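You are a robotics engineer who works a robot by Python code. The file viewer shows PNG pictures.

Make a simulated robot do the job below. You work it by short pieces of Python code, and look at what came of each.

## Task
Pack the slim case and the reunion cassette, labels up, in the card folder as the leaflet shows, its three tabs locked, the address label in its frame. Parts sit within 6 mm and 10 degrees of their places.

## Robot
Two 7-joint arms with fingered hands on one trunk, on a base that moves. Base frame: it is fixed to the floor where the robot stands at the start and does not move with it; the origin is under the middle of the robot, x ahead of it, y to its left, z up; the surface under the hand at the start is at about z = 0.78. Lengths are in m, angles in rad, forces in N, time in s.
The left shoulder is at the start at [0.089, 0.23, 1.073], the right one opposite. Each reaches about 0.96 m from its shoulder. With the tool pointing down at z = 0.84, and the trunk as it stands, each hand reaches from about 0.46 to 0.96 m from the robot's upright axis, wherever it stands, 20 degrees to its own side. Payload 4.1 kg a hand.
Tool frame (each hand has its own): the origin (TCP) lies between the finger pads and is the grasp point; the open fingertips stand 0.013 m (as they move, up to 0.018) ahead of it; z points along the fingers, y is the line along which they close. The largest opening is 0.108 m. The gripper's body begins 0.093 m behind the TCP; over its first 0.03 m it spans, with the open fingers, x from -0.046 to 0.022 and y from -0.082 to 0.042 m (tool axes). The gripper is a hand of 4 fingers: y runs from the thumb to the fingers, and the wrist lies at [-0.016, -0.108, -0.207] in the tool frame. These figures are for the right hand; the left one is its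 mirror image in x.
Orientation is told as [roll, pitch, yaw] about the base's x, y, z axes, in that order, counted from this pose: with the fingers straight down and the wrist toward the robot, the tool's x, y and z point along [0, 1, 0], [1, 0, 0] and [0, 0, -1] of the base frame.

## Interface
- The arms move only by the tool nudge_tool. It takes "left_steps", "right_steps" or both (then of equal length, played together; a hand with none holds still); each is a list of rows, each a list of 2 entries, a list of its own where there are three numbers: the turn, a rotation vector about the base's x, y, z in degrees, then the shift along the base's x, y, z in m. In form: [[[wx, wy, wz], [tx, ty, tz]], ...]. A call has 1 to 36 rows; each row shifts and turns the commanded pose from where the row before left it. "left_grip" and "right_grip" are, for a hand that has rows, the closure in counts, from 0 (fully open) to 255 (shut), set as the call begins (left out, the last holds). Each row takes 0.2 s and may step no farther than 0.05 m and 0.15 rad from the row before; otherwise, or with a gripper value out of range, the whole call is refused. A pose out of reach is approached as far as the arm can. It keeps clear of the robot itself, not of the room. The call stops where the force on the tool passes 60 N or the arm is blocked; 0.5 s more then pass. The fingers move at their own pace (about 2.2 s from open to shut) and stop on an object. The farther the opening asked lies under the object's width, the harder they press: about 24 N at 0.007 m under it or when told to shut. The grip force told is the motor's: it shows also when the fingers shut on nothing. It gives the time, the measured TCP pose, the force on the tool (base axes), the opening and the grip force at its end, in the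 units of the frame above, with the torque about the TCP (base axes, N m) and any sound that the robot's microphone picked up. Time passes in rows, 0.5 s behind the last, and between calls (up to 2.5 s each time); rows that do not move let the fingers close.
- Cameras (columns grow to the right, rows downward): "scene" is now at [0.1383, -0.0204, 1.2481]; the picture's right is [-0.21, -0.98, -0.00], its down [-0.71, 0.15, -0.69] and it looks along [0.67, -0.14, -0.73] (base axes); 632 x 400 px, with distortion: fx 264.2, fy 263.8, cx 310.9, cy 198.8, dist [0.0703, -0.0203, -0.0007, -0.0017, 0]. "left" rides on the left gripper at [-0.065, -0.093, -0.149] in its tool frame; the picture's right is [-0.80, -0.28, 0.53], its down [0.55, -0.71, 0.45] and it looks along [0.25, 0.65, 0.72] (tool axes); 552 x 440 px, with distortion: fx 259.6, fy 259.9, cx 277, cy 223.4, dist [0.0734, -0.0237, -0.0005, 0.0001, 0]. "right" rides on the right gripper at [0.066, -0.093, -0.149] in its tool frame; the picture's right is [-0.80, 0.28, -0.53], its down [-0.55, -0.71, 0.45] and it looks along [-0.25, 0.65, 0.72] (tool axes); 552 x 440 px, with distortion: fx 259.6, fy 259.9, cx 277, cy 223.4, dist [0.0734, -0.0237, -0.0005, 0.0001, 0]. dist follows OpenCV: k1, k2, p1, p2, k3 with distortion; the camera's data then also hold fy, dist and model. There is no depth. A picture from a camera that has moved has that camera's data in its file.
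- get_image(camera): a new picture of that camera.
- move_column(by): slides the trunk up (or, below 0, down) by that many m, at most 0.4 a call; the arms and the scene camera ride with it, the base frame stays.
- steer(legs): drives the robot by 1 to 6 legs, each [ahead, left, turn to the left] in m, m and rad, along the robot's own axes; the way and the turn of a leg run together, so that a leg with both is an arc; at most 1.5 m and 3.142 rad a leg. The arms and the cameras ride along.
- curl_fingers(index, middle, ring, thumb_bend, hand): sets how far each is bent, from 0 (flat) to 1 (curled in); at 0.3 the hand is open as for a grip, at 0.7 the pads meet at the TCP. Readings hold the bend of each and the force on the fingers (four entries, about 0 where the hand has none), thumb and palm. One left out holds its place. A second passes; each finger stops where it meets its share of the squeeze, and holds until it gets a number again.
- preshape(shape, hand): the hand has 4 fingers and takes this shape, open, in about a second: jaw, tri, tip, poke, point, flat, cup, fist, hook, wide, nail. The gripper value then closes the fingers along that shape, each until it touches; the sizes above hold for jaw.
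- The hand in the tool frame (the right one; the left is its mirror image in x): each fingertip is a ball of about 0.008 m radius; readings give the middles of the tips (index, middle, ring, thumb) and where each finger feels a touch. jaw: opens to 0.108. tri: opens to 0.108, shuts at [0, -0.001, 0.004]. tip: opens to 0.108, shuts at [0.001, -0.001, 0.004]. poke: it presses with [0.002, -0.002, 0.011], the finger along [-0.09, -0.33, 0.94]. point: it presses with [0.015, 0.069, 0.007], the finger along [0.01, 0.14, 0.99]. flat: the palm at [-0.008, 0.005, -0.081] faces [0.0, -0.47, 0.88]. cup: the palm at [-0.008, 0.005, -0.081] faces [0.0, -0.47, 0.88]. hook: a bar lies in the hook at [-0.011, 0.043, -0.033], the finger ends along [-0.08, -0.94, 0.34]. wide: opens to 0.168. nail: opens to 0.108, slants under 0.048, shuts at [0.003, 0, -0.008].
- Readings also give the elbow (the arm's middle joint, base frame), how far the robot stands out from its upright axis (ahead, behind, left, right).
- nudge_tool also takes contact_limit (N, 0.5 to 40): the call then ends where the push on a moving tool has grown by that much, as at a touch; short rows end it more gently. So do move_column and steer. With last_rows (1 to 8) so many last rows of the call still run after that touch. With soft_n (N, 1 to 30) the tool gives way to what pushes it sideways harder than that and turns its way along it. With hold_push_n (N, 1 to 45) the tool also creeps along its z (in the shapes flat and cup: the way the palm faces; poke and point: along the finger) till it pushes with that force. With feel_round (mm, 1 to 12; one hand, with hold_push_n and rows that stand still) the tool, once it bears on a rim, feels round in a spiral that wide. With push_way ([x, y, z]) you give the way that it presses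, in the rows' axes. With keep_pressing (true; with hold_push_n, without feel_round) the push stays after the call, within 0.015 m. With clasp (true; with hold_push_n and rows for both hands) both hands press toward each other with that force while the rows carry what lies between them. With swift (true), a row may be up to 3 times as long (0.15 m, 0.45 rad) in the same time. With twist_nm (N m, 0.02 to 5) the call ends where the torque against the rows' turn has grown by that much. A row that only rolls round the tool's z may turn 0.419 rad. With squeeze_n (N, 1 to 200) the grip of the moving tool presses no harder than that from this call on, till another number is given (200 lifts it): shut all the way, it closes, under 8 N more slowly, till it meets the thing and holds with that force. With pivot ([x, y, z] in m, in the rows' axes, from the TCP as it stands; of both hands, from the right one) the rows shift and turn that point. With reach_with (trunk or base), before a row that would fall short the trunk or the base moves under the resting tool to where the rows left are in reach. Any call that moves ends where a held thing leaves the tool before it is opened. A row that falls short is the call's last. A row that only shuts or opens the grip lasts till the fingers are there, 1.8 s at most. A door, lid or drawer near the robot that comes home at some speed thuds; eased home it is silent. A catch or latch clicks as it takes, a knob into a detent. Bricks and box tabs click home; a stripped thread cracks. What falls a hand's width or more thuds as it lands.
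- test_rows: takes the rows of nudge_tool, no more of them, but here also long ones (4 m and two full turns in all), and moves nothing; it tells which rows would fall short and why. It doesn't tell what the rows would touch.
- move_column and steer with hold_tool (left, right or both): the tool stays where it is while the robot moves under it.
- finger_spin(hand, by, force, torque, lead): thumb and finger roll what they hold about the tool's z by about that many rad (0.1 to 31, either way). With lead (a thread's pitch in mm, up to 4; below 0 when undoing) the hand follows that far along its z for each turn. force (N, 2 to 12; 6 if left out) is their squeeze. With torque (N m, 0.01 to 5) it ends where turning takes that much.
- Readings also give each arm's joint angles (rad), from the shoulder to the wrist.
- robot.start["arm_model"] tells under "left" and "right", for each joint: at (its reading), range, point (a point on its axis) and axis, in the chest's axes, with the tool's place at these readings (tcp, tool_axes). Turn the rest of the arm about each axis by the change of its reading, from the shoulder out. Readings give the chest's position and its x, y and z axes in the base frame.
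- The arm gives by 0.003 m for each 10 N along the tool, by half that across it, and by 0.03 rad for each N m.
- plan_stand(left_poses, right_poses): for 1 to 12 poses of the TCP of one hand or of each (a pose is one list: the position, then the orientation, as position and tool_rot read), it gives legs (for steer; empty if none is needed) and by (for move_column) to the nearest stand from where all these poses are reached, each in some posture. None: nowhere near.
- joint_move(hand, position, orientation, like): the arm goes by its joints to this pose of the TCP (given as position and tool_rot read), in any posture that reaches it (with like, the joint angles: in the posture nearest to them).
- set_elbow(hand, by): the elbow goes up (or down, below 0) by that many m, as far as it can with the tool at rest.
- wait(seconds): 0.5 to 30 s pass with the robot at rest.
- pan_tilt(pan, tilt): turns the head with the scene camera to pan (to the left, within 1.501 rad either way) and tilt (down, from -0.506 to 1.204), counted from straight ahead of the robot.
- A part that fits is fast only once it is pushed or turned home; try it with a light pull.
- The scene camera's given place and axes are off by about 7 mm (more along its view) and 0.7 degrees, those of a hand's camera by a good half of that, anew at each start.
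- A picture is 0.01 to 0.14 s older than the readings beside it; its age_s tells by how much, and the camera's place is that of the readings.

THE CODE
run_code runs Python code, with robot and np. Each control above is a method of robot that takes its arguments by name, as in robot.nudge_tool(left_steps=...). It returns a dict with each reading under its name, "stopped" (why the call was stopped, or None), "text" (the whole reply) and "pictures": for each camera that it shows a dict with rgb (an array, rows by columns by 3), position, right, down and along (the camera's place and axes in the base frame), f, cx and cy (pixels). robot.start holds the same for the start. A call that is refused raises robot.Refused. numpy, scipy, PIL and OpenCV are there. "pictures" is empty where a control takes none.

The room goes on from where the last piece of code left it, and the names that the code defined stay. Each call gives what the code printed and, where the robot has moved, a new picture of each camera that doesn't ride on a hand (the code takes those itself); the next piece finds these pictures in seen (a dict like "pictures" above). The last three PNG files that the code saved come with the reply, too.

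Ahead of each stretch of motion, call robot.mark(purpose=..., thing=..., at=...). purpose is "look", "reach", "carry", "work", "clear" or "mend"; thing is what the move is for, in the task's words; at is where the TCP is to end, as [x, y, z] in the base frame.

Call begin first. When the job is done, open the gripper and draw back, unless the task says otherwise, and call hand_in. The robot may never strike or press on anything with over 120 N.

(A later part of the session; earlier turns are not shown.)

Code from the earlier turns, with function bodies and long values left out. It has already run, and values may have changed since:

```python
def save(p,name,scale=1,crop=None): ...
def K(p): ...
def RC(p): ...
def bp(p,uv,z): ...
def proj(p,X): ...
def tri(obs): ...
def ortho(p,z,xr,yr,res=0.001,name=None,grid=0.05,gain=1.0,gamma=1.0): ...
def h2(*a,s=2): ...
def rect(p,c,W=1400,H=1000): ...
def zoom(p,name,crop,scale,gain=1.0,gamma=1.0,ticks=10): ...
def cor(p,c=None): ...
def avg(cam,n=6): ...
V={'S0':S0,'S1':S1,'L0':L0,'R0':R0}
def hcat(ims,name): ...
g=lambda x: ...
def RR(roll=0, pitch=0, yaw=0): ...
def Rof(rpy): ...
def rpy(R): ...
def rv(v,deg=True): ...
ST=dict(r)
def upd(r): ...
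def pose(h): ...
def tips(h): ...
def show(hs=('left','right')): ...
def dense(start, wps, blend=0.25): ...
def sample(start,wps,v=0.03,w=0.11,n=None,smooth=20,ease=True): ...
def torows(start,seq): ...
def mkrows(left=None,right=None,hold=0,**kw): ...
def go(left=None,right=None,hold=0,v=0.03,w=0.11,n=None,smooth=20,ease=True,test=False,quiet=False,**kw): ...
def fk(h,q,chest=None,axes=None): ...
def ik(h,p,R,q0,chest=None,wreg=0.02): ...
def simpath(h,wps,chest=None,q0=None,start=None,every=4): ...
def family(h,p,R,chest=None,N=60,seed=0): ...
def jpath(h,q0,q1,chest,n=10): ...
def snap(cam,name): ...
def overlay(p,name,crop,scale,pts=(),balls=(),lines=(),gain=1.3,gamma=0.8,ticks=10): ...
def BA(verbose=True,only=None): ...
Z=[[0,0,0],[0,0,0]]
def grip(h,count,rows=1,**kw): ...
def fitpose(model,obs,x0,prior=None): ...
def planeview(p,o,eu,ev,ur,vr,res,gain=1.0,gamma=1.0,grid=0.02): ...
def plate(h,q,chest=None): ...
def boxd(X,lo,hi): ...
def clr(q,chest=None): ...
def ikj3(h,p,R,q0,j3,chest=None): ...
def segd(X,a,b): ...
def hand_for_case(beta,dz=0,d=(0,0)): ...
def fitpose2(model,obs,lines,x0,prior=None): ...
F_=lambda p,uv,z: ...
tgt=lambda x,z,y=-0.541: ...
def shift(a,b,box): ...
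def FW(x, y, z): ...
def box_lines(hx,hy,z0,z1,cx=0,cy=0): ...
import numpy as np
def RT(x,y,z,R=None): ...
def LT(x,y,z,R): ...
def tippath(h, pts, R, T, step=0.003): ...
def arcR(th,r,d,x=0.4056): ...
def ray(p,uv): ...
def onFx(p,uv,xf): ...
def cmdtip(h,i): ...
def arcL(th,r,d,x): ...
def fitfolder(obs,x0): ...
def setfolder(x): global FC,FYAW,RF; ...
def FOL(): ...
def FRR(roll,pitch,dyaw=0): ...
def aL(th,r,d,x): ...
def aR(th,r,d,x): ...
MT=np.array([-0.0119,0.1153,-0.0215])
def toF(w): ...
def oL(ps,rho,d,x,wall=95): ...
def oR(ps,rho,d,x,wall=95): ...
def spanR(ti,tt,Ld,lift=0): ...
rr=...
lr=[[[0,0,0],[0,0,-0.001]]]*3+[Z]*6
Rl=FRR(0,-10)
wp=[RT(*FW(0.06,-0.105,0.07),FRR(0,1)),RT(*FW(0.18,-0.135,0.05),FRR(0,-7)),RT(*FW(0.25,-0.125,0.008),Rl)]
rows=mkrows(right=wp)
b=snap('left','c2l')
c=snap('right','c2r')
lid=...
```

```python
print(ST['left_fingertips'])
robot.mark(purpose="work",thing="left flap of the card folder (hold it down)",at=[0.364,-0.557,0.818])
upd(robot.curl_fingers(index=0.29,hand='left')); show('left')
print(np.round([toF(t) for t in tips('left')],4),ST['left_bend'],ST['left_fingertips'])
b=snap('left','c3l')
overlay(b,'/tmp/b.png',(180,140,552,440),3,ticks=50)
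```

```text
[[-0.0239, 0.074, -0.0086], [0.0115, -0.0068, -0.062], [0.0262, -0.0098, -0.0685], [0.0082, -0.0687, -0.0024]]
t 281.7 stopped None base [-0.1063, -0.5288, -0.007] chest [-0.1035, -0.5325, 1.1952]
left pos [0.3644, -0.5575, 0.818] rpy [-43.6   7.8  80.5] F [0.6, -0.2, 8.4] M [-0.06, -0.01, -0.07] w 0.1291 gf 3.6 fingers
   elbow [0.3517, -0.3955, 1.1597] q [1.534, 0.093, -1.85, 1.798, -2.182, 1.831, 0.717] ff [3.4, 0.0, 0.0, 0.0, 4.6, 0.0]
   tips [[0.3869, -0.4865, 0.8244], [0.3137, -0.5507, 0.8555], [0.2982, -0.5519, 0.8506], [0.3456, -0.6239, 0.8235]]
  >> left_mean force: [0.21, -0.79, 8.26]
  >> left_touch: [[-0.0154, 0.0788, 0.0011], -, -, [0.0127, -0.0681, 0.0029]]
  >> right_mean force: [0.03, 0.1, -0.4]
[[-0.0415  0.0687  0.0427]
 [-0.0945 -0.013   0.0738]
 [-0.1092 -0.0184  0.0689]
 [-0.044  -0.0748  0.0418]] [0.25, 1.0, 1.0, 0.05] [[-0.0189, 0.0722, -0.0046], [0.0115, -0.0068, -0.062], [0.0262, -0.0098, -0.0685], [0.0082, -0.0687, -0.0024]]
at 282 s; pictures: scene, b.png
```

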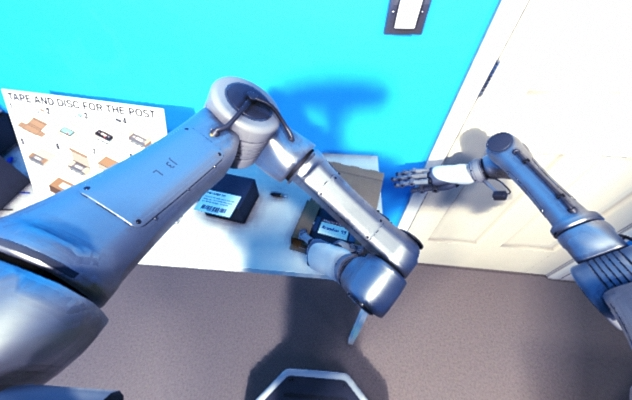

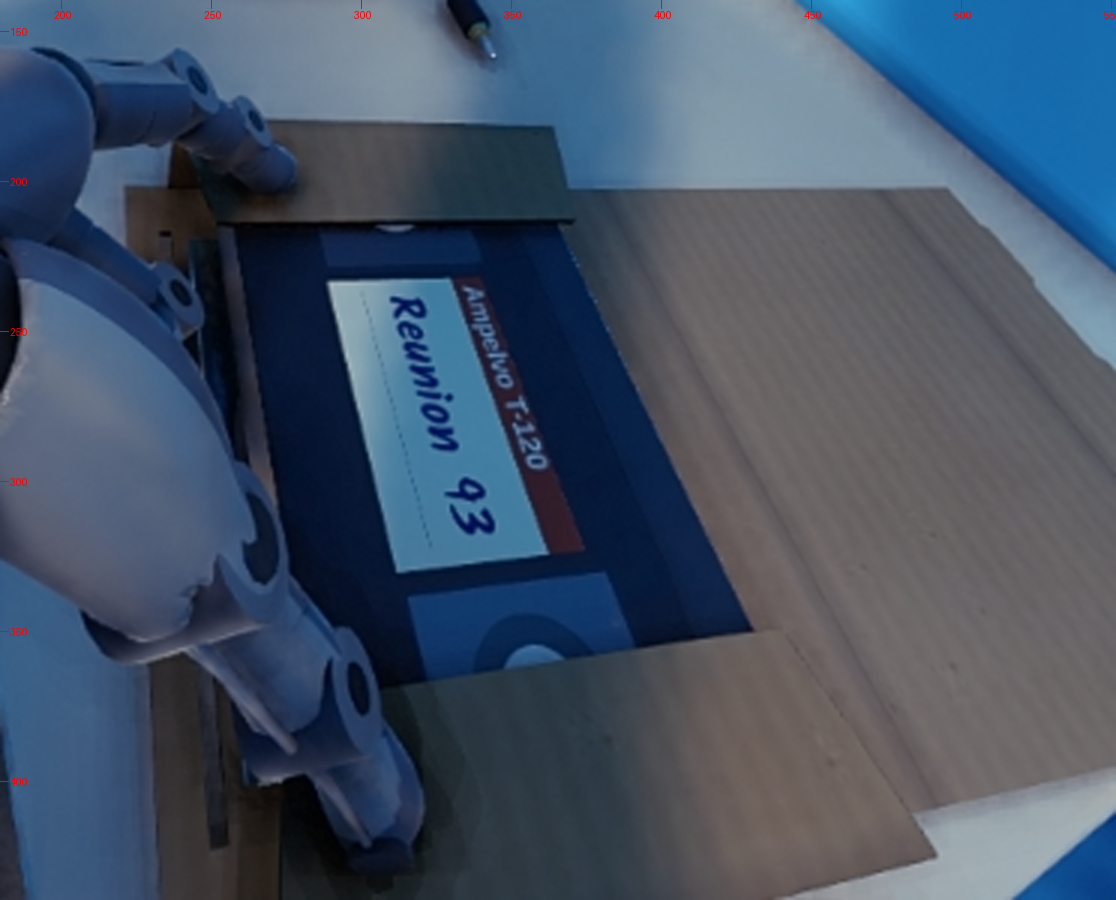

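```python
IT=np.array([0.0136,0.1034,-0.0259])
def lidpts(a,b,c=0):
    A=np.array([0.066,-0.00075]); u=lambda t:np.array([np.cos(np.radians(t)),np.sin(np.radians(t))])
    B=A+0.037*u(a); C=B+0.134*u(a+b); D=C+0.036*u(a+b+c); return A,B,C,D
def lidlines(a,b,c=0):
    P=lidpts(a,b,c); l=[[FW(p[0],y,p[1]) for p in P] for y in(-0.098,0.098)]
    return l+[[FW(p[0],-0.098,p[1]),FW(p[0],0.098,p[1])] for p in P[1:]]
def lidtip(a,b,s,y=-0.0765,off=0.010):
    A,B,C,D=lidpts(a,b); t=np.radians(a+b); p=B+s*np.array([np.cos(t),np.sin(t)])+off*np.array([np.sin(t),-np.cos(t)])
    return FW(p[0],y,p[1])
def RI(X,R): return (np.array(X)-R@IT,R)
off_r=cmdtip('right',1)-tips('right')[1]; print('offset',off_r.round(4))
Rl=FRR(0,-10)
robot.mark(purpose="work",thing="lid of the card folder (lift it)",at=RT(0.612,-0.706,0.803,Rl)[0].round(3).tolist())
rows=tippath('right',[(0.618,-0.743,0.772)],Rl,MT,0.006)
def seg(P,step):
    rows=[]
    for p,q in zip(P[:-1],P[1:]):
        p,q=np.array(p,float),np.array(q,float); n=max(1,int(np.ceil(np.linalg.norm(q-p)/step))); rows+=[[[0,0,0],((q-p)/n).round(6).tolist()]]*n
    return rows
rows+=seg([(0.618,-0.743,0.772),(0.624,-0.731,0.765),(0.625,-0.722,0.767)],0.006)+seg([(0.625,-0.722,0.767),(0.625,-0.722,0.785),(0.623,-0.717,0.792),(0.619,-0.710,0.797)],0.004)
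upd(robot.nudge_tool(right_steps=rows,contact_limit=6)); show()
b=snap('left','c4l'); c=snap('right','c4r')
overlay(b,'/tmp/b.png',(180,140,552,440),3,lines=lidlines(4,3),ticks=50)
overlay(c,'/tmp/c.png',(100,0,460,300),3.5,lines=lidlines(4,3),ticks=50)
```

```text
offset [0.0009 0.0003 0.0009]
t 286.1 stopped None base [-0.1063, -0.5288, -0.007] chest [-0.1034, -0.5325, 1.1952]
left pos [0.3643, -0.5573, 0.8179] rpy [-43.6   8.   80.7] F [-0.4, -1.9, 8.2] M [-0.09, 0.08, -0.01] w 0.1294 gf 4.1 fingers
   elbow [0.3535, -0.396, 1.1627] q [1.532, 0.093, -1.85, 1.796, -2.18, 1.833, 0.719] ff [3.3, 0.1, 0.0, 0.1, 4.7, 0.1]
   tips [[0.3861, -0.4857, 0.8244], [0.3136, -0.5506, 0.8555], [0.2981, -0.5518, 0.8505], [0.3457, -0.6237, 0.8235]]
right pos [0.5783, -0.8127, 0.7569] rpy [  0.2 -10.   74.1] F [0.3, -1.5, -0.5] M [0.03, 0.02, -0.05] w 0.1038 gf 0.1 flat
   elbow [0.2151, -0.984, 0.9873] q [0.658, 0.716, -0.485, 1.253, 1.613, -1.199, -1.108] ff [0.0, 1.3, 0.1, 0.1, 0.0, 0.0]
   tips [[0.5919, -0.7154, 0.8003], [0.6194, -0.7113, 0.7973], [0.6389, -0.7273, 0.8006], [0.5774, -0.7629, 0.7961]]
  >> left_touch: [[-0.015, 0.0804, 0.0016], -, -, [0.0125, -0.0682, 0.003]]
  >> right_touch: [-, [-0.0113, 0.1102, -0.0367], -, -]
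  >> right joints allow a turn about the tool's z of: [3.491, -0.873]
at 286 s; pictures: scene, b.png, c.png
```

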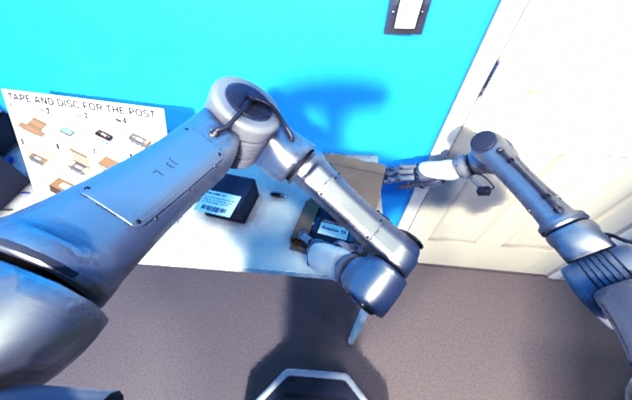

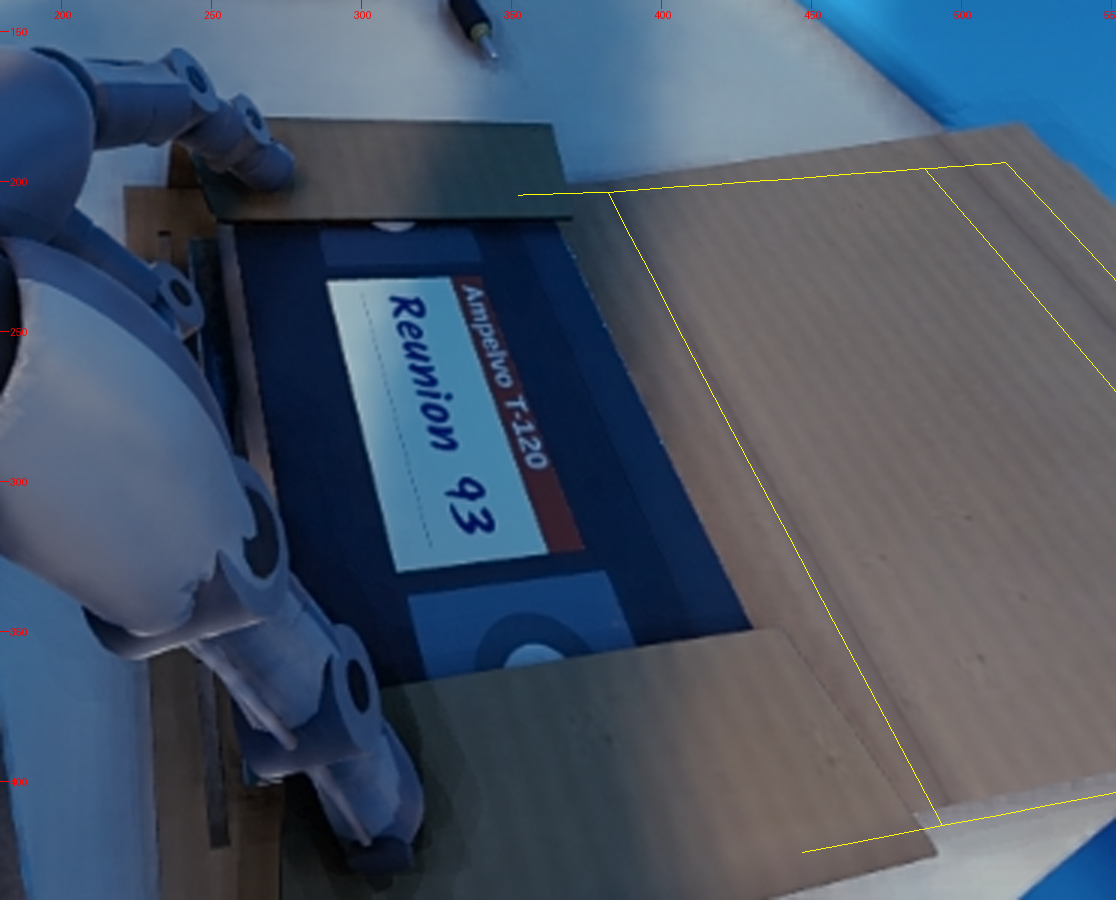

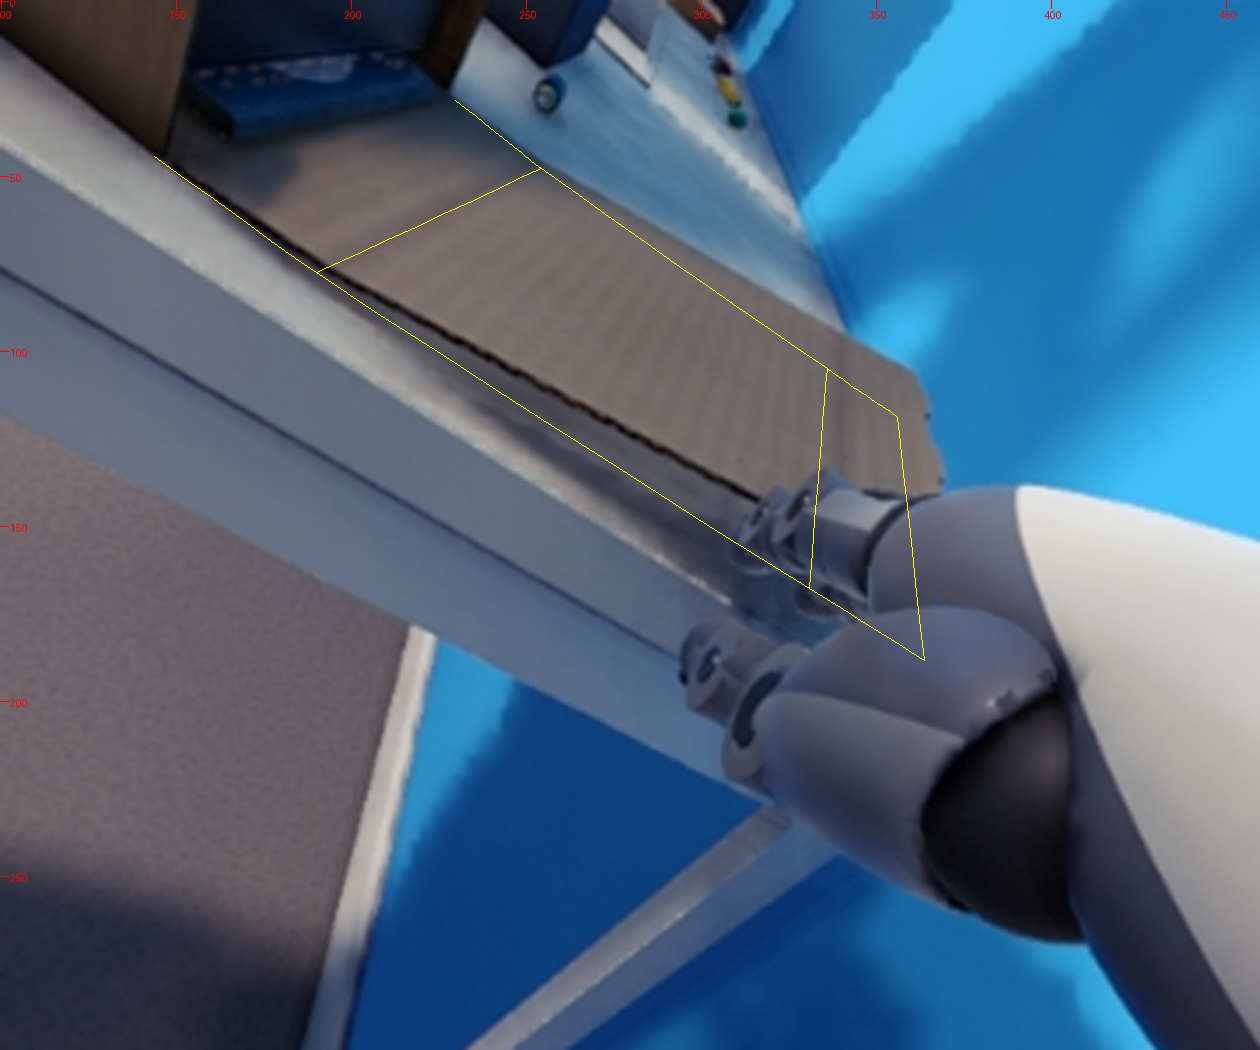

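```python
print(np.round([toF(t) for t in tips('right')],4))
spec=[(11,8,0.124,-0.093,-18,2),(16,12,0.119,-0.085,-24,4),(24,18,0.112,-0.078,-24,7),(35,25,0.10,-0.076,-20,10),(44,29,0.094,-0.076,-17,10),(54,32,0.09,-0.076,-14,10),(66,33,0.086,-0.076,-10,10)]
wp=[RI(lidtip(a,b,s,y),FRR(0,p,d)) for a,b,s,y,p,d in spec]
for w in wp: print(np.round([toF(w[0]+w[1]@np.array(t)) for t in ST['right_fingertips']],3).tolist())
simpath('right',wp)
go(right=wp,v=0.014,w=0.06,test=True)
```

```text
[[ 0.2179 -0.0959  0.0186]
 [ 0.2433 -0.0846  0.0156]
 [ 0.2664 -0.0947  0.0189]
 [ 0.2168 -0.1457  0.0144]]
[[0.223, -0.093, 0.037], [0.248, -0.08, 0.036], [0.271, -0.09, 0.038], [0.224, -0.142, 0.026]]
[[0.211, -0.085, 0.056], [0.236, -0.071, 0.056], [0.26, -0.08, 0.057], [0.214, -0.132, 0.04]]
[[0.19, -0.078, 0.082], [0.214, -0.063, 0.082], [0.238, -0.071, 0.083], [0.194, -0.125, 0.066]]
[[0.155, -0.076, 0.102], [0.178, -0.06, 0.101], [0.203, -0.066, 0.103], [0.162, -0.124, 0.089]]
[[0.13, -0.076, 0.112], [0.153, -0.06, 0.11], [0.177, -0.066, 0.113], [0.137, -0.124, 0.102]]
[[0.104, -0.076, 0.118], [0.127, -0.06, 0.116], [0.152, -0.066, 0.119], [0.112, -0.125, 0.111]]
[[0.077, -0.076, 0.12], [0.101, -0.06, 0.117], [0.125, -0.066, 0.12], [0.085, -0.125, 0.115]]
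0 [ 0.579 -0.811  0.761] err 0.000 q [ 0.66  0.7  -0.47  1.22  1.64 -1.21 -1.15] elbow [ 0.215 -0.98   0.988] wrist [ 0.555 -0.958  0.941]
4 [ 0.561 -0.773  0.806] err 0.000 q [ 0.65  0.7  -0.38  1.27  1.81 -1.31 -1.24] elbow [ 0.211 -0.981  0.984] wrist [ 0.553 -0.953  0.955]
8 [ 0.475 -0.758  0.855] err 0.000 q [ 0.53  0.87 -0.43  1.81  1.66 -1.27 -0.84] elbow [ 0.161 -1.038  0.998] wrist [ 0.476 -0.905  1.037]
9 [ 0.466 -0.756  0.858] err 0.000 q [ 0.52  0.88 -0.44  1.86  1.64 -1.27 -0.81] elbow [ 0.157 -1.042  1.   ] wrist [ 0.468 -0.9    1.043]
18 rows: every row is in reach
right fingertips at the last pose, as now bent (base frame): [[0.463, -0.657, 0.902], [0.489, -0.649, 0.899], [0.511, -0.661, 0.902], [0.457, -0.708, 0.897]]
at 286 s; pictures: scene
```

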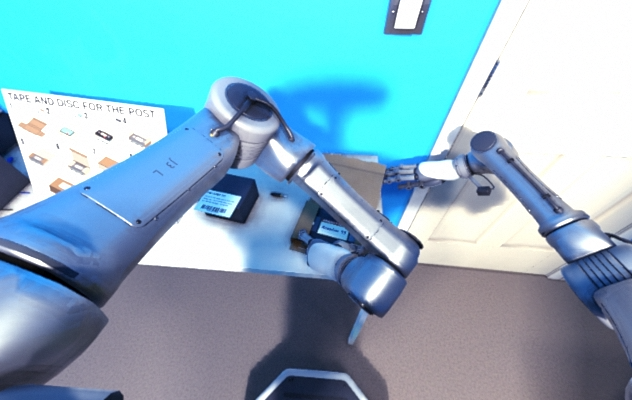

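```python
robot.mark(purpose="work",thing="lid of the card folder (fold it up and over)",at=wp[4][0].round(3).tolist())
go(right=wp[:5],v=0.012,w=0.05,quiet=True); show()
print(np.round([toF(t) for t in tips('left')],4))
b=snap('left','c5l'); c=snap('right','c5r')
overlay(b,'/tmp/b.png',(150,0,552,440),2.5,lines=lidlines(44,29)+FOL(),ticks=50)
overlay(c,'/tmp/c.png',(50,0,460,300),3,lines=lidlines(44,29)+FOL(),ticks=50)
```

```text
t 289.8 stopped None base [-0.1063, -0.5287, -0.007] chest [-0.1035, -0.5324, 1.195]
left pos [0.3644, -0.5571, 0.818] rpy [-43.6   7.9  80.8] F [-0.3, -0.6, 7.8] M [-0.09, 0.0, 0.07] w 0.1298 gf 4.7 fingers
   elbow [0.3535, -0.396, 1.1627] q [1.532, 0.093, -1.848, 1.796, -2.178, 1.833, 0.719] ff [3.2, 0.0, 0.0, 0.1, 5.0, 0.1]
   tips [[0.3853, -0.4847, 0.824], [0.3137, -0.5505, 0.8556], [0.2982, -0.5518, 0.8506], [0.3459, -0.6236, 0.8236]]
right pos [0.5179, -0.7647, 0.8377] rpy [ -0.2 -17.3  84.2] F [1.2, 1.0, 0.5] M [-0.01, 0.05, -0.04] w 0.0001 gf 0.0 flat
   elbow [0.1833, -1.0177, 0.9918] q [0.579, 0.808, -0.415, 1.592, 1.761, -1.269, -1.033] ff [0.9, 0.0, 0.0, 0.0, 0.0, 0.0]
   tips [[0.5146, -0.6723, 0.8956], [0.5386, -0.6633, 0.8925], [0.5618, -0.6764, 0.8939], [0.5075, -0.7212, 0.8826]]
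  >> left_touch: [[-0.0153, 0.0793, 0.0012], -, -, [0.0126, -0.0676, 0.0026]]
  >> right_touch: [[0.0206, 0.094, -0.043], -, -, -]
  >> right joints allow a turn about the tool's z of: [2.618, -2.269]
[[-0.0436  0.07    0.0423]
 [-0.0946 -0.0129  0.0739]
 [-0.1092 -0.0183  0.0689]
 [-0.0438 -0.0744  0.0419]]
at 290 s; pictures: scene, b.png, c.png
```

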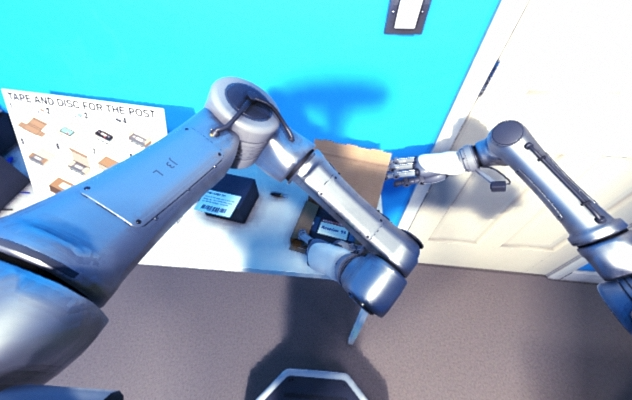

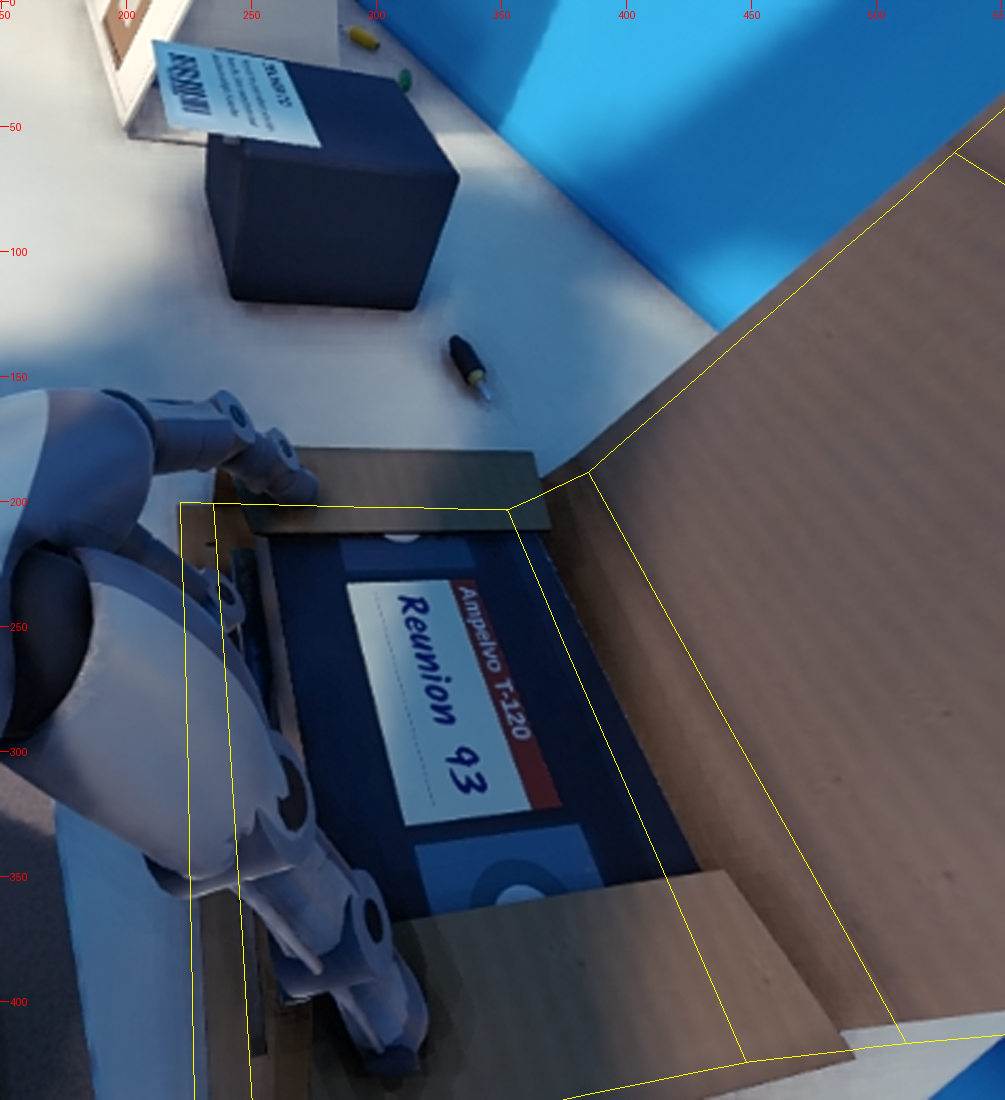

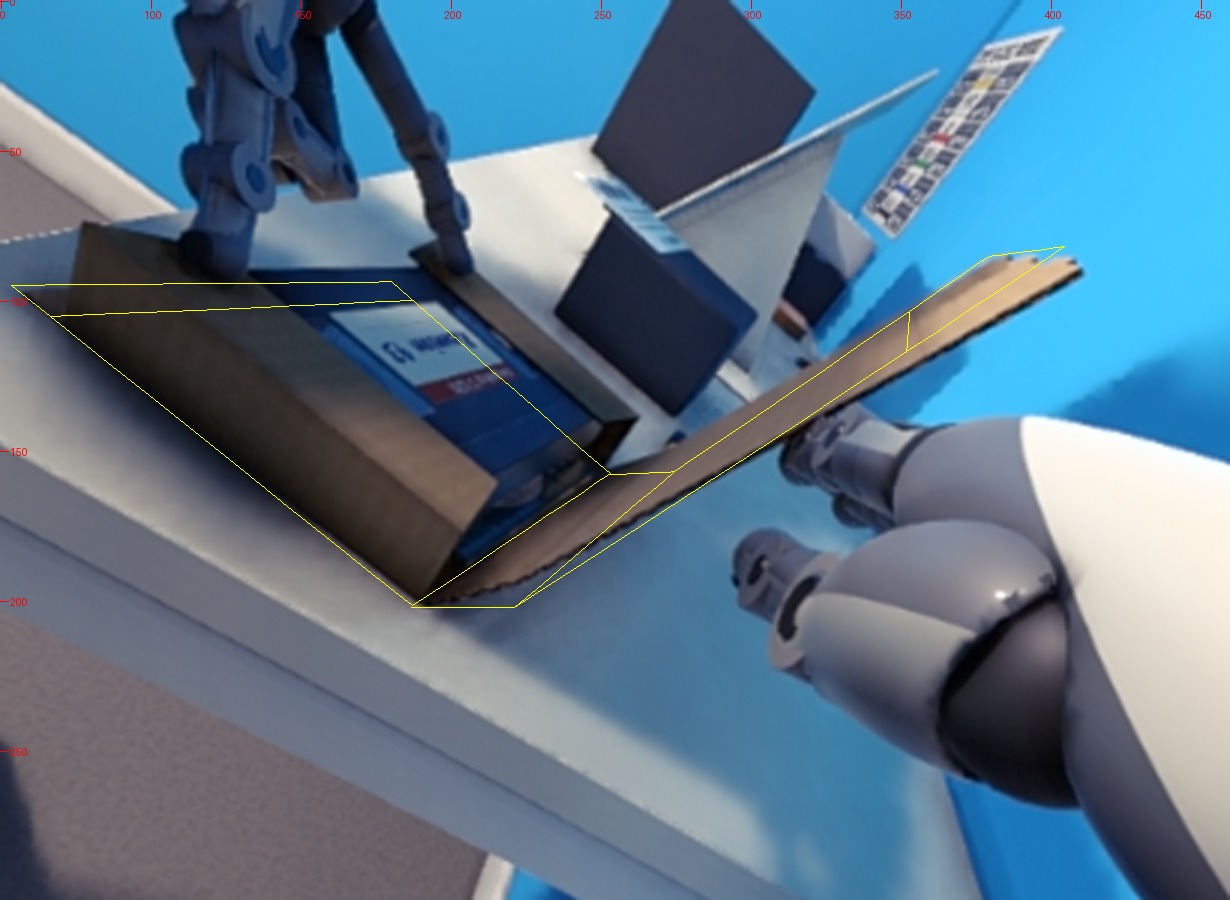

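```python
spec=[(68,14,0.090,-0.076,-13,10),(80,15,0.087,-0.076,-10,10),(90,17,0.085,-0.076,-7,10),(90,27,0.083,-0.076,-5,10)]
wp=[RI(lidtip(a,b,s,y),FRR(0,p,d)) for a,b,s,y,p,d in spec]
robot.mark(purpose="work",thing="lid of the card folder (fold it up and over)",at=wp[-1][0].round(3).tolist())
go(right=wp,v=0.012,w=0.05,quiet=True); show()
print(np.round([toF(t) for t in tips('left')],4))
b=snap('left','c6l'); c=snap('right','c6r')
overlay(b,'/tmp/b.png',(150,0,552,440),2.5,lines=lidlines(90,27)+FOL(),ticks=50)
overlay(c,'/tmp/c.png',(50,0,460,300),3,lines=lidlines(90,27)+FOL(),ticks=50)
```

```text
t 292.6 stopped None base [-0.1063, -0.5288, -0.007] chest [-0.1035, -0.5302, 1.1941]
left pos [0.3643, -0.5571, 0.818] rpy [-43.6   7.9  80.7] F [-0.2, -0.4, 8.3] M [-0.06, 0.03, 0.05] w 0.1298 gf 3.5 fingers
   elbow [0.3542, -0.3971, 1.1614] q [1.534, 0.094, -1.848, 1.798, -2.178, 1.833, 0.717] ff [3.4, 0.0, 0.1, 0.1, 5.0, 0.0]
   tips [[0.3855, -0.4834, 0.8245], [0.3136, -0.5505, 0.8556], [0.2981, -0.5517, 0.8506], [0.3458, -0.6236, 0.8236]]
right pos [0.4278, -0.7489, 0.8629] rpy [ 0.3 -4.8 84.2] F [0.6, -0.2, 1.3] M [0.1, 0.01, -0.12] w 0.0001 gf 0.0 flat
   elbow [0.1412, -1.0597, 1.0171] q [0.501, 0.962, -0.499, 2.046, 1.562, -1.237, -0.644] ff [1.4, 0.1, 0.0, 0.0, 0.0, 0.0]
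   tips [[0.4263, -0.6462, 0.8991], [0.4498, -0.6382, 0.8941], [0.4731, -0.6507, 0.8975], [0.4186, -0.6967, 0.8977]]
  >> left_touch: [[-0.0152, 0.0803, 0.0007], -, -, [0.0127, -0.068, 0.0025]]
  >> right_touch: [[0.0177, 0.1059, -0.0249], -, -, -]
  >> right joints allow a turn about the tool's z of: [1.745, -2.967]
[[-0.0438  0.0712  0.0428]
 [-0.0947 -0.0129  0.0739]
 [-0.1093 -0.0183  0.0689]
 [-0.0439 -0.0744  0.0419]]
at 293 s; pictures: scene, b.png, c.png
```

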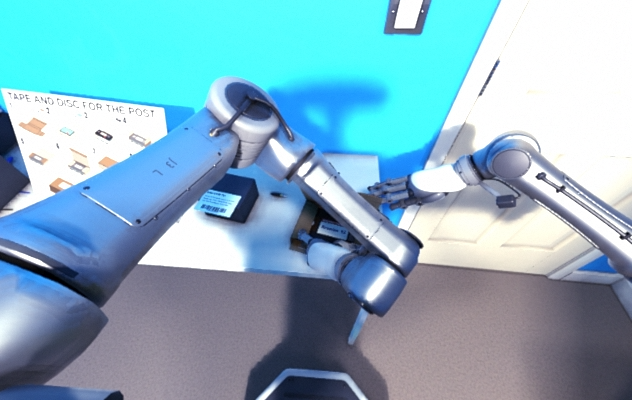

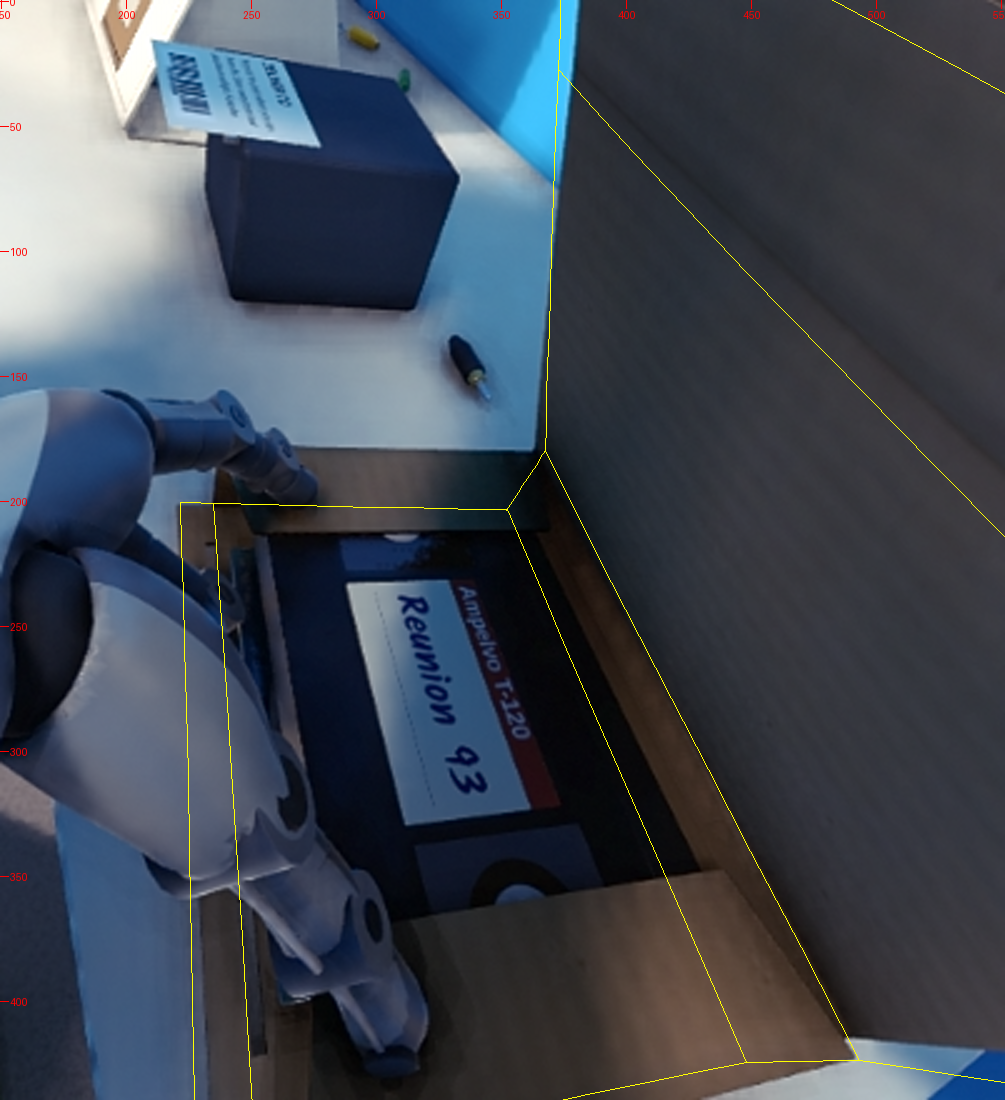

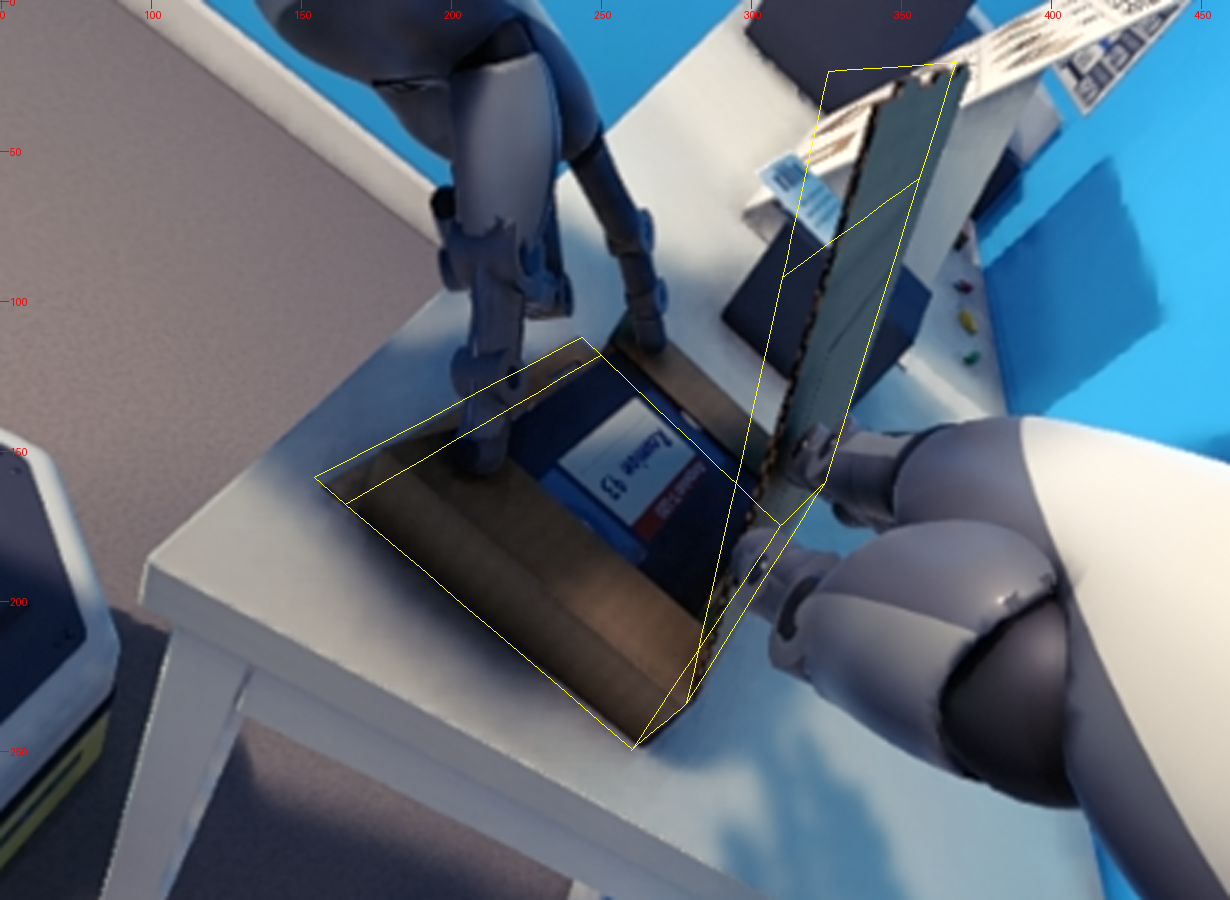

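```python
c=V['c6r']
ln=[]
for y in(-0.07,):
    for bb in (45,55,65,75):
        P=lidpts(90,bb); ln.append([FW(p[0],y,p[1]) for p in (P[1],P[3]+ (P[3]-P[2])*0.07)])
overlay(c,'/tmp/a.png',(120,0,380,260),4,lines=ln,ticks=20,gain=1.6)
ln=[]
for y in(0.05,):
    for bb in (45,55,65,75):
        P=lidpts(90,bb); ln.append([FW(p[0],y,p[1]) for p in (P[1],P[3]+ (P[3]-P[2])*0.07)])
overlay(c,'/tmp/b.png',(120,0,380,260),4,lines=ln,ticks=20,gain=1.6)
ln=[]
for bb in (45,55,65,75):
    P=lidpts(90,bb); p=P[3]+(P[3]-P[2])*0.07; ln.append([FW(p[0],-0.098,p[1]),FW(p[0],0.098,p[1])])
overlay(V['c6l'],'/tmp/c.png',(0,0,552,440),2,lines=ln,ticks=50)
print(toF(c['position']),toF(V['c6l']['position']))
p,R=pose('left')
for X in [(0,0,-0.093),(-0.022,0.042,-0.093),(-0.022,-0.082,-0.093),(-0.025,0.044,-0.06),(-0.026,-0.056,-0.06),(0.016,-0.108,-0.207)]: print(X,toF(p+R@np.array(X)).round(3))
```

```text
[ 0.02481274 -0.28891425  0.21724292] [-0.08927506 -0.07953846  0.19876329]
(0, 0, -0.093) [-0.109 -0.003  0.103]
(-0.022, 0.042, -0.093) [-0.098  0.042  0.112]
(-0.022, -0.082, -0.093) [-0.084 -0.08   0.129]
(-0.025, 0.044, -0.06) [-0.073  0.044  0.09 ]
(-0.026, -0.056, -0.06) [-0.061 -0.055  0.105]
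(0.016, -0.108, -0.207) [-0.188 -0.11   0.189]
at 293 s; pictures: a.png, b.png, c.png
```

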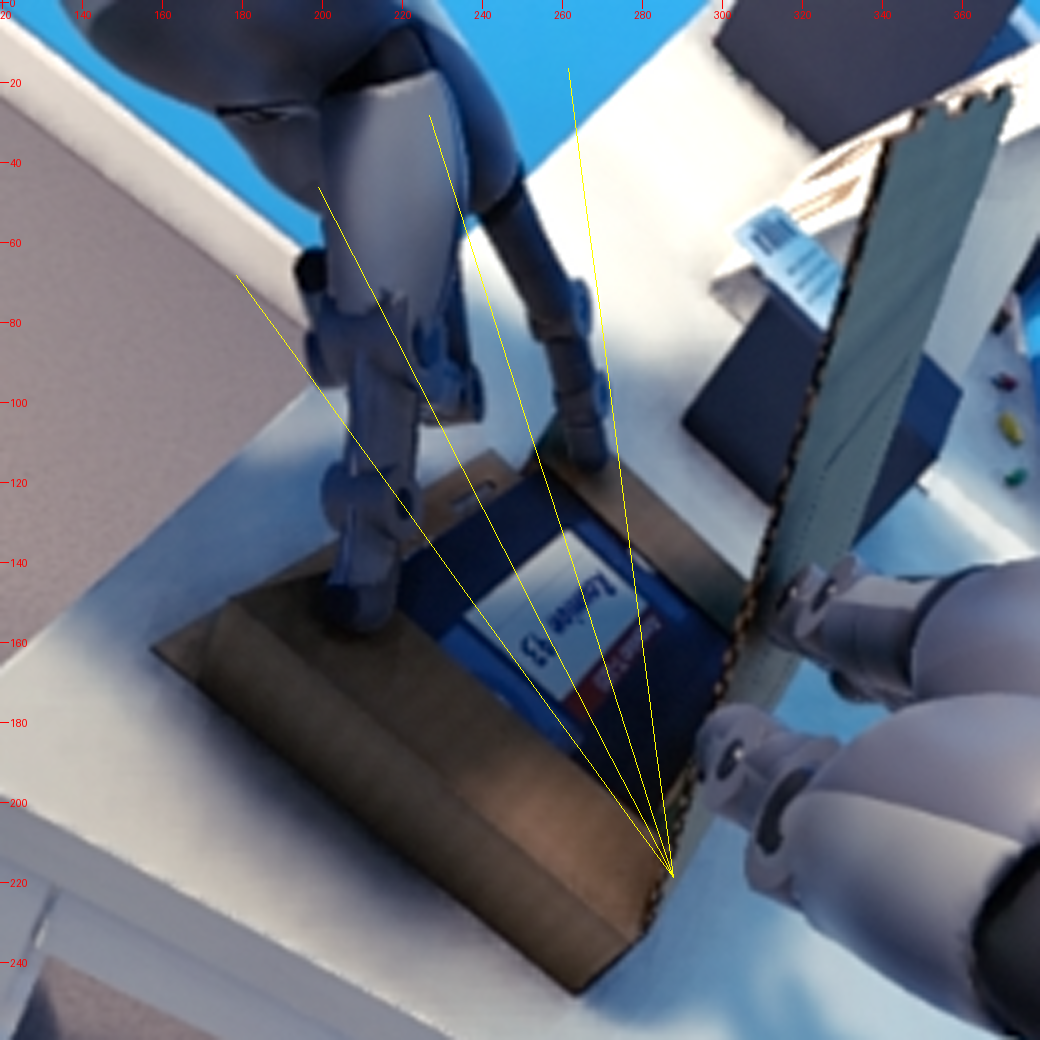

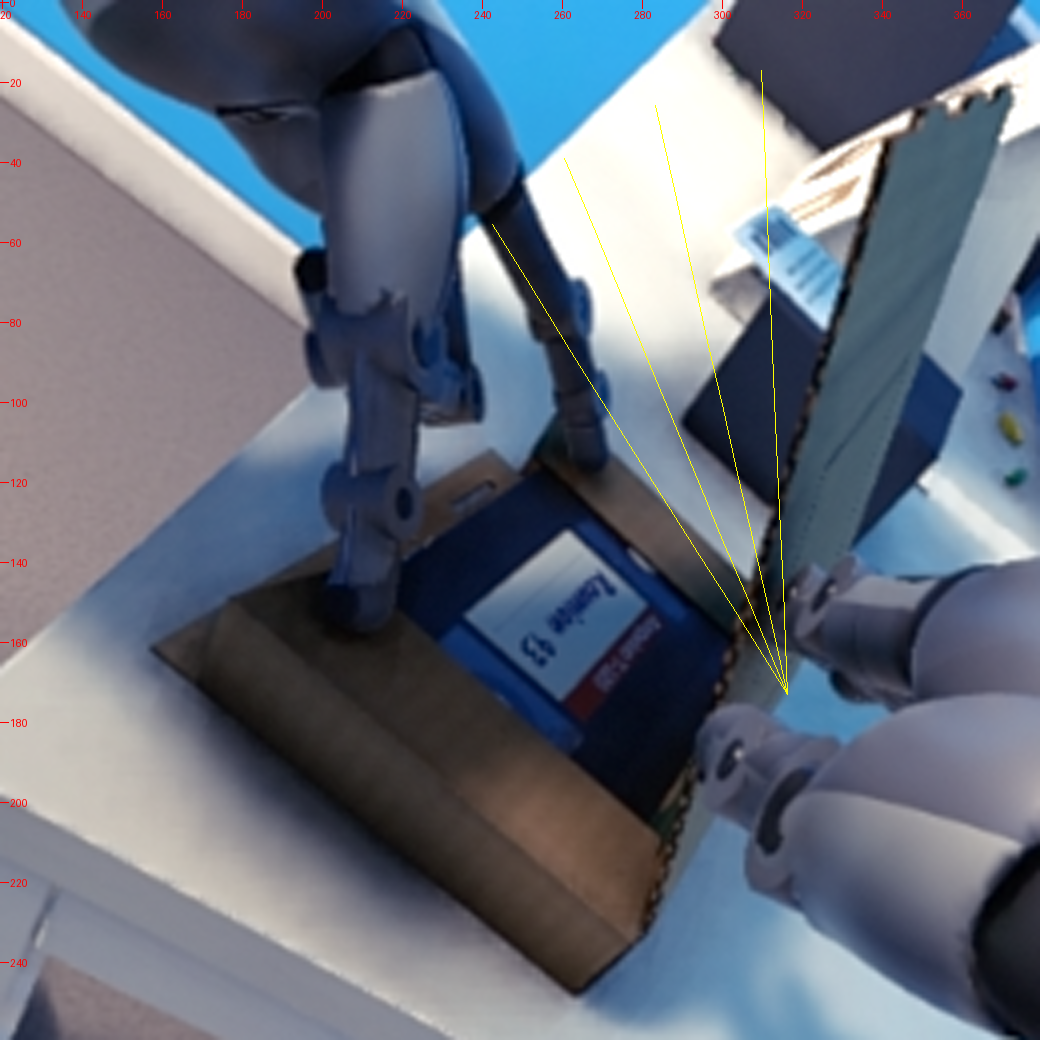

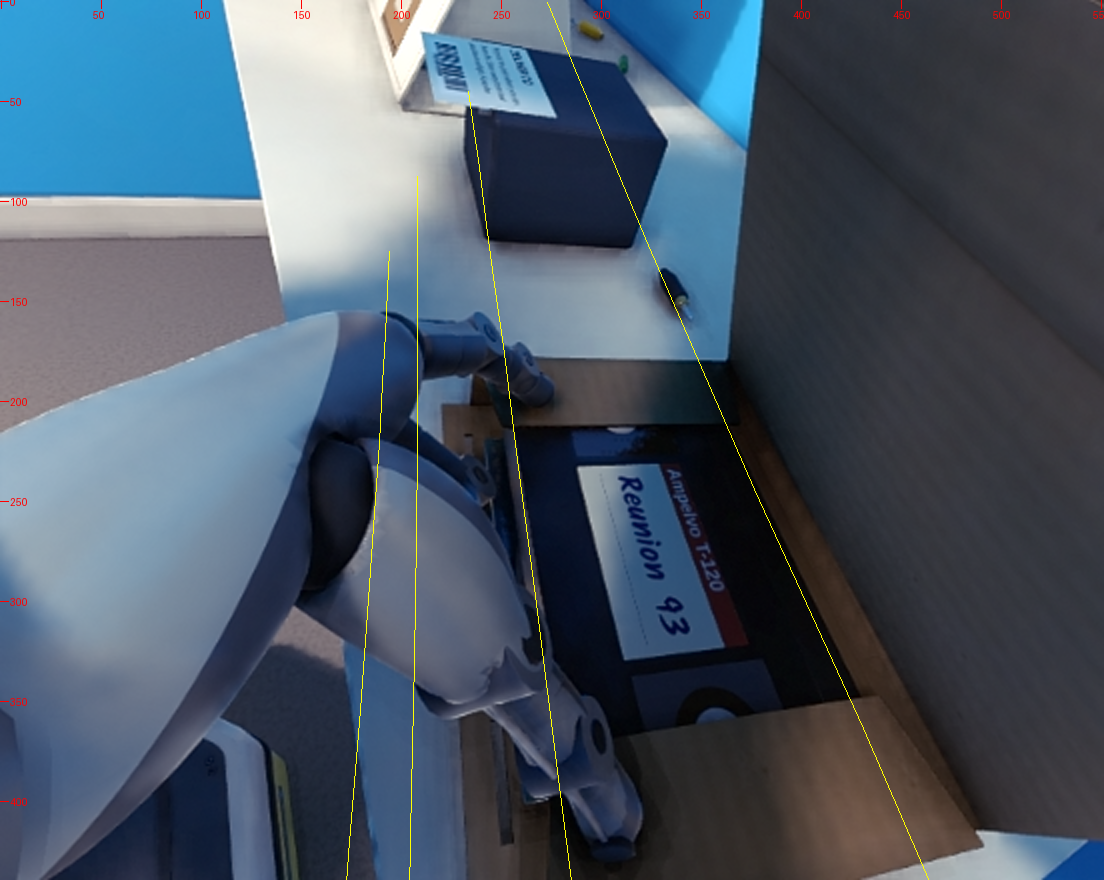

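```python
spec=[(90,35,0.082,-0.076,-3,9),(90,45,0.081,-0.076,-1,7),(90,53,0.080,-0.076,0,6)]
wp=[RI(lidtip(a,b,s,y,0.0062),FRR(0,p,d)) for a,b,s,y,p,d in spec]
robot.mark(purpose="work",thing="lid of the card folder (fold it over the flaps)",at=wp[-1][0].round(3).tolist())
go(right=wp,v=0.010,w=0.05,quiet=True); show()
print(np.round([toF(t) for t in tips('left')],4))
b=snap('left','c7l'); c=snap('right','c7r')
overlay(b,'/tmp/b.png',(150,0,552,440),2.5,lines=lidlines(90,53),ticks=50)
overlay(c,'/tmp/c.png',(100,0,400,260),4,lines=lidlines(90,53)+FOL(),ticks=50)
```

```text
t 294.5 stopped None base [-0.1063, -0.5288, -0.007] chest [-0.1038, -0.53, 1.1941]
left pos [0.3643, -0.5571, 0.818] rpy [-43.6   7.9  80.7] F [0.3, -0.4, 7.7] M [-0.1, 0.01, 0.02] w 0.1298 gf 3.8 fingers
   elbow [0.3544, -0.397, 1.1606] q [1.534, 0.094, -1.848, 1.796, -2.178, 1.833, 0.717] ff [3.2, 0.0, 0.1, 0.0, 5.0, 0.1]
   tips [[0.3855, -0.4834, 0.8245], [0.3136, -0.5505, 0.8556], [0.2981, -0.5517, 0.8506], [0.3458, -0.6236, 0.8236]]
right pos [0.3864, -0.7425, 0.8453] rpy [-0.3 -0.1 80.5] F [0.6, 0.9, 2.1] M [0.13, 0.01, -0.07] w 0.0001 gf 0.1 flat
   elbow [0.1176, -1.0698, 1.0095] q [0.426, 0.986, -0.55, 2.203, 1.379, -1.213, -0.459] ff [1.4, 0.0, 0.1, 0.1, 0.1, 0.1]
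   tips [[0.3901, -0.6366, 0.8734], [0.4155, -0.6312, 0.8673], [0.438, -0.6449, 0.8718], [0.3807, -0.6872, 0.8756]]
  >> left_touch: [[-0.0146, 0.0811, 0.0008], -, -, [0.012, -0.0682, 0.0026]]
  >> right_touch: [[0.017, 0.1056, -0.0228], -, -, -]
  >> right joints allow a turn about the tool's z of: [1.047, -2.967]
[[-0.0438  0.0712  0.0428]
 [-0.0947 -0.0129  0.0739]
 [-0.1093 -0.0183  0.0689]
 [-0.0439 -0.0744  0.0419]]
at 295 s; pictures: scene, b.png, c.png
```

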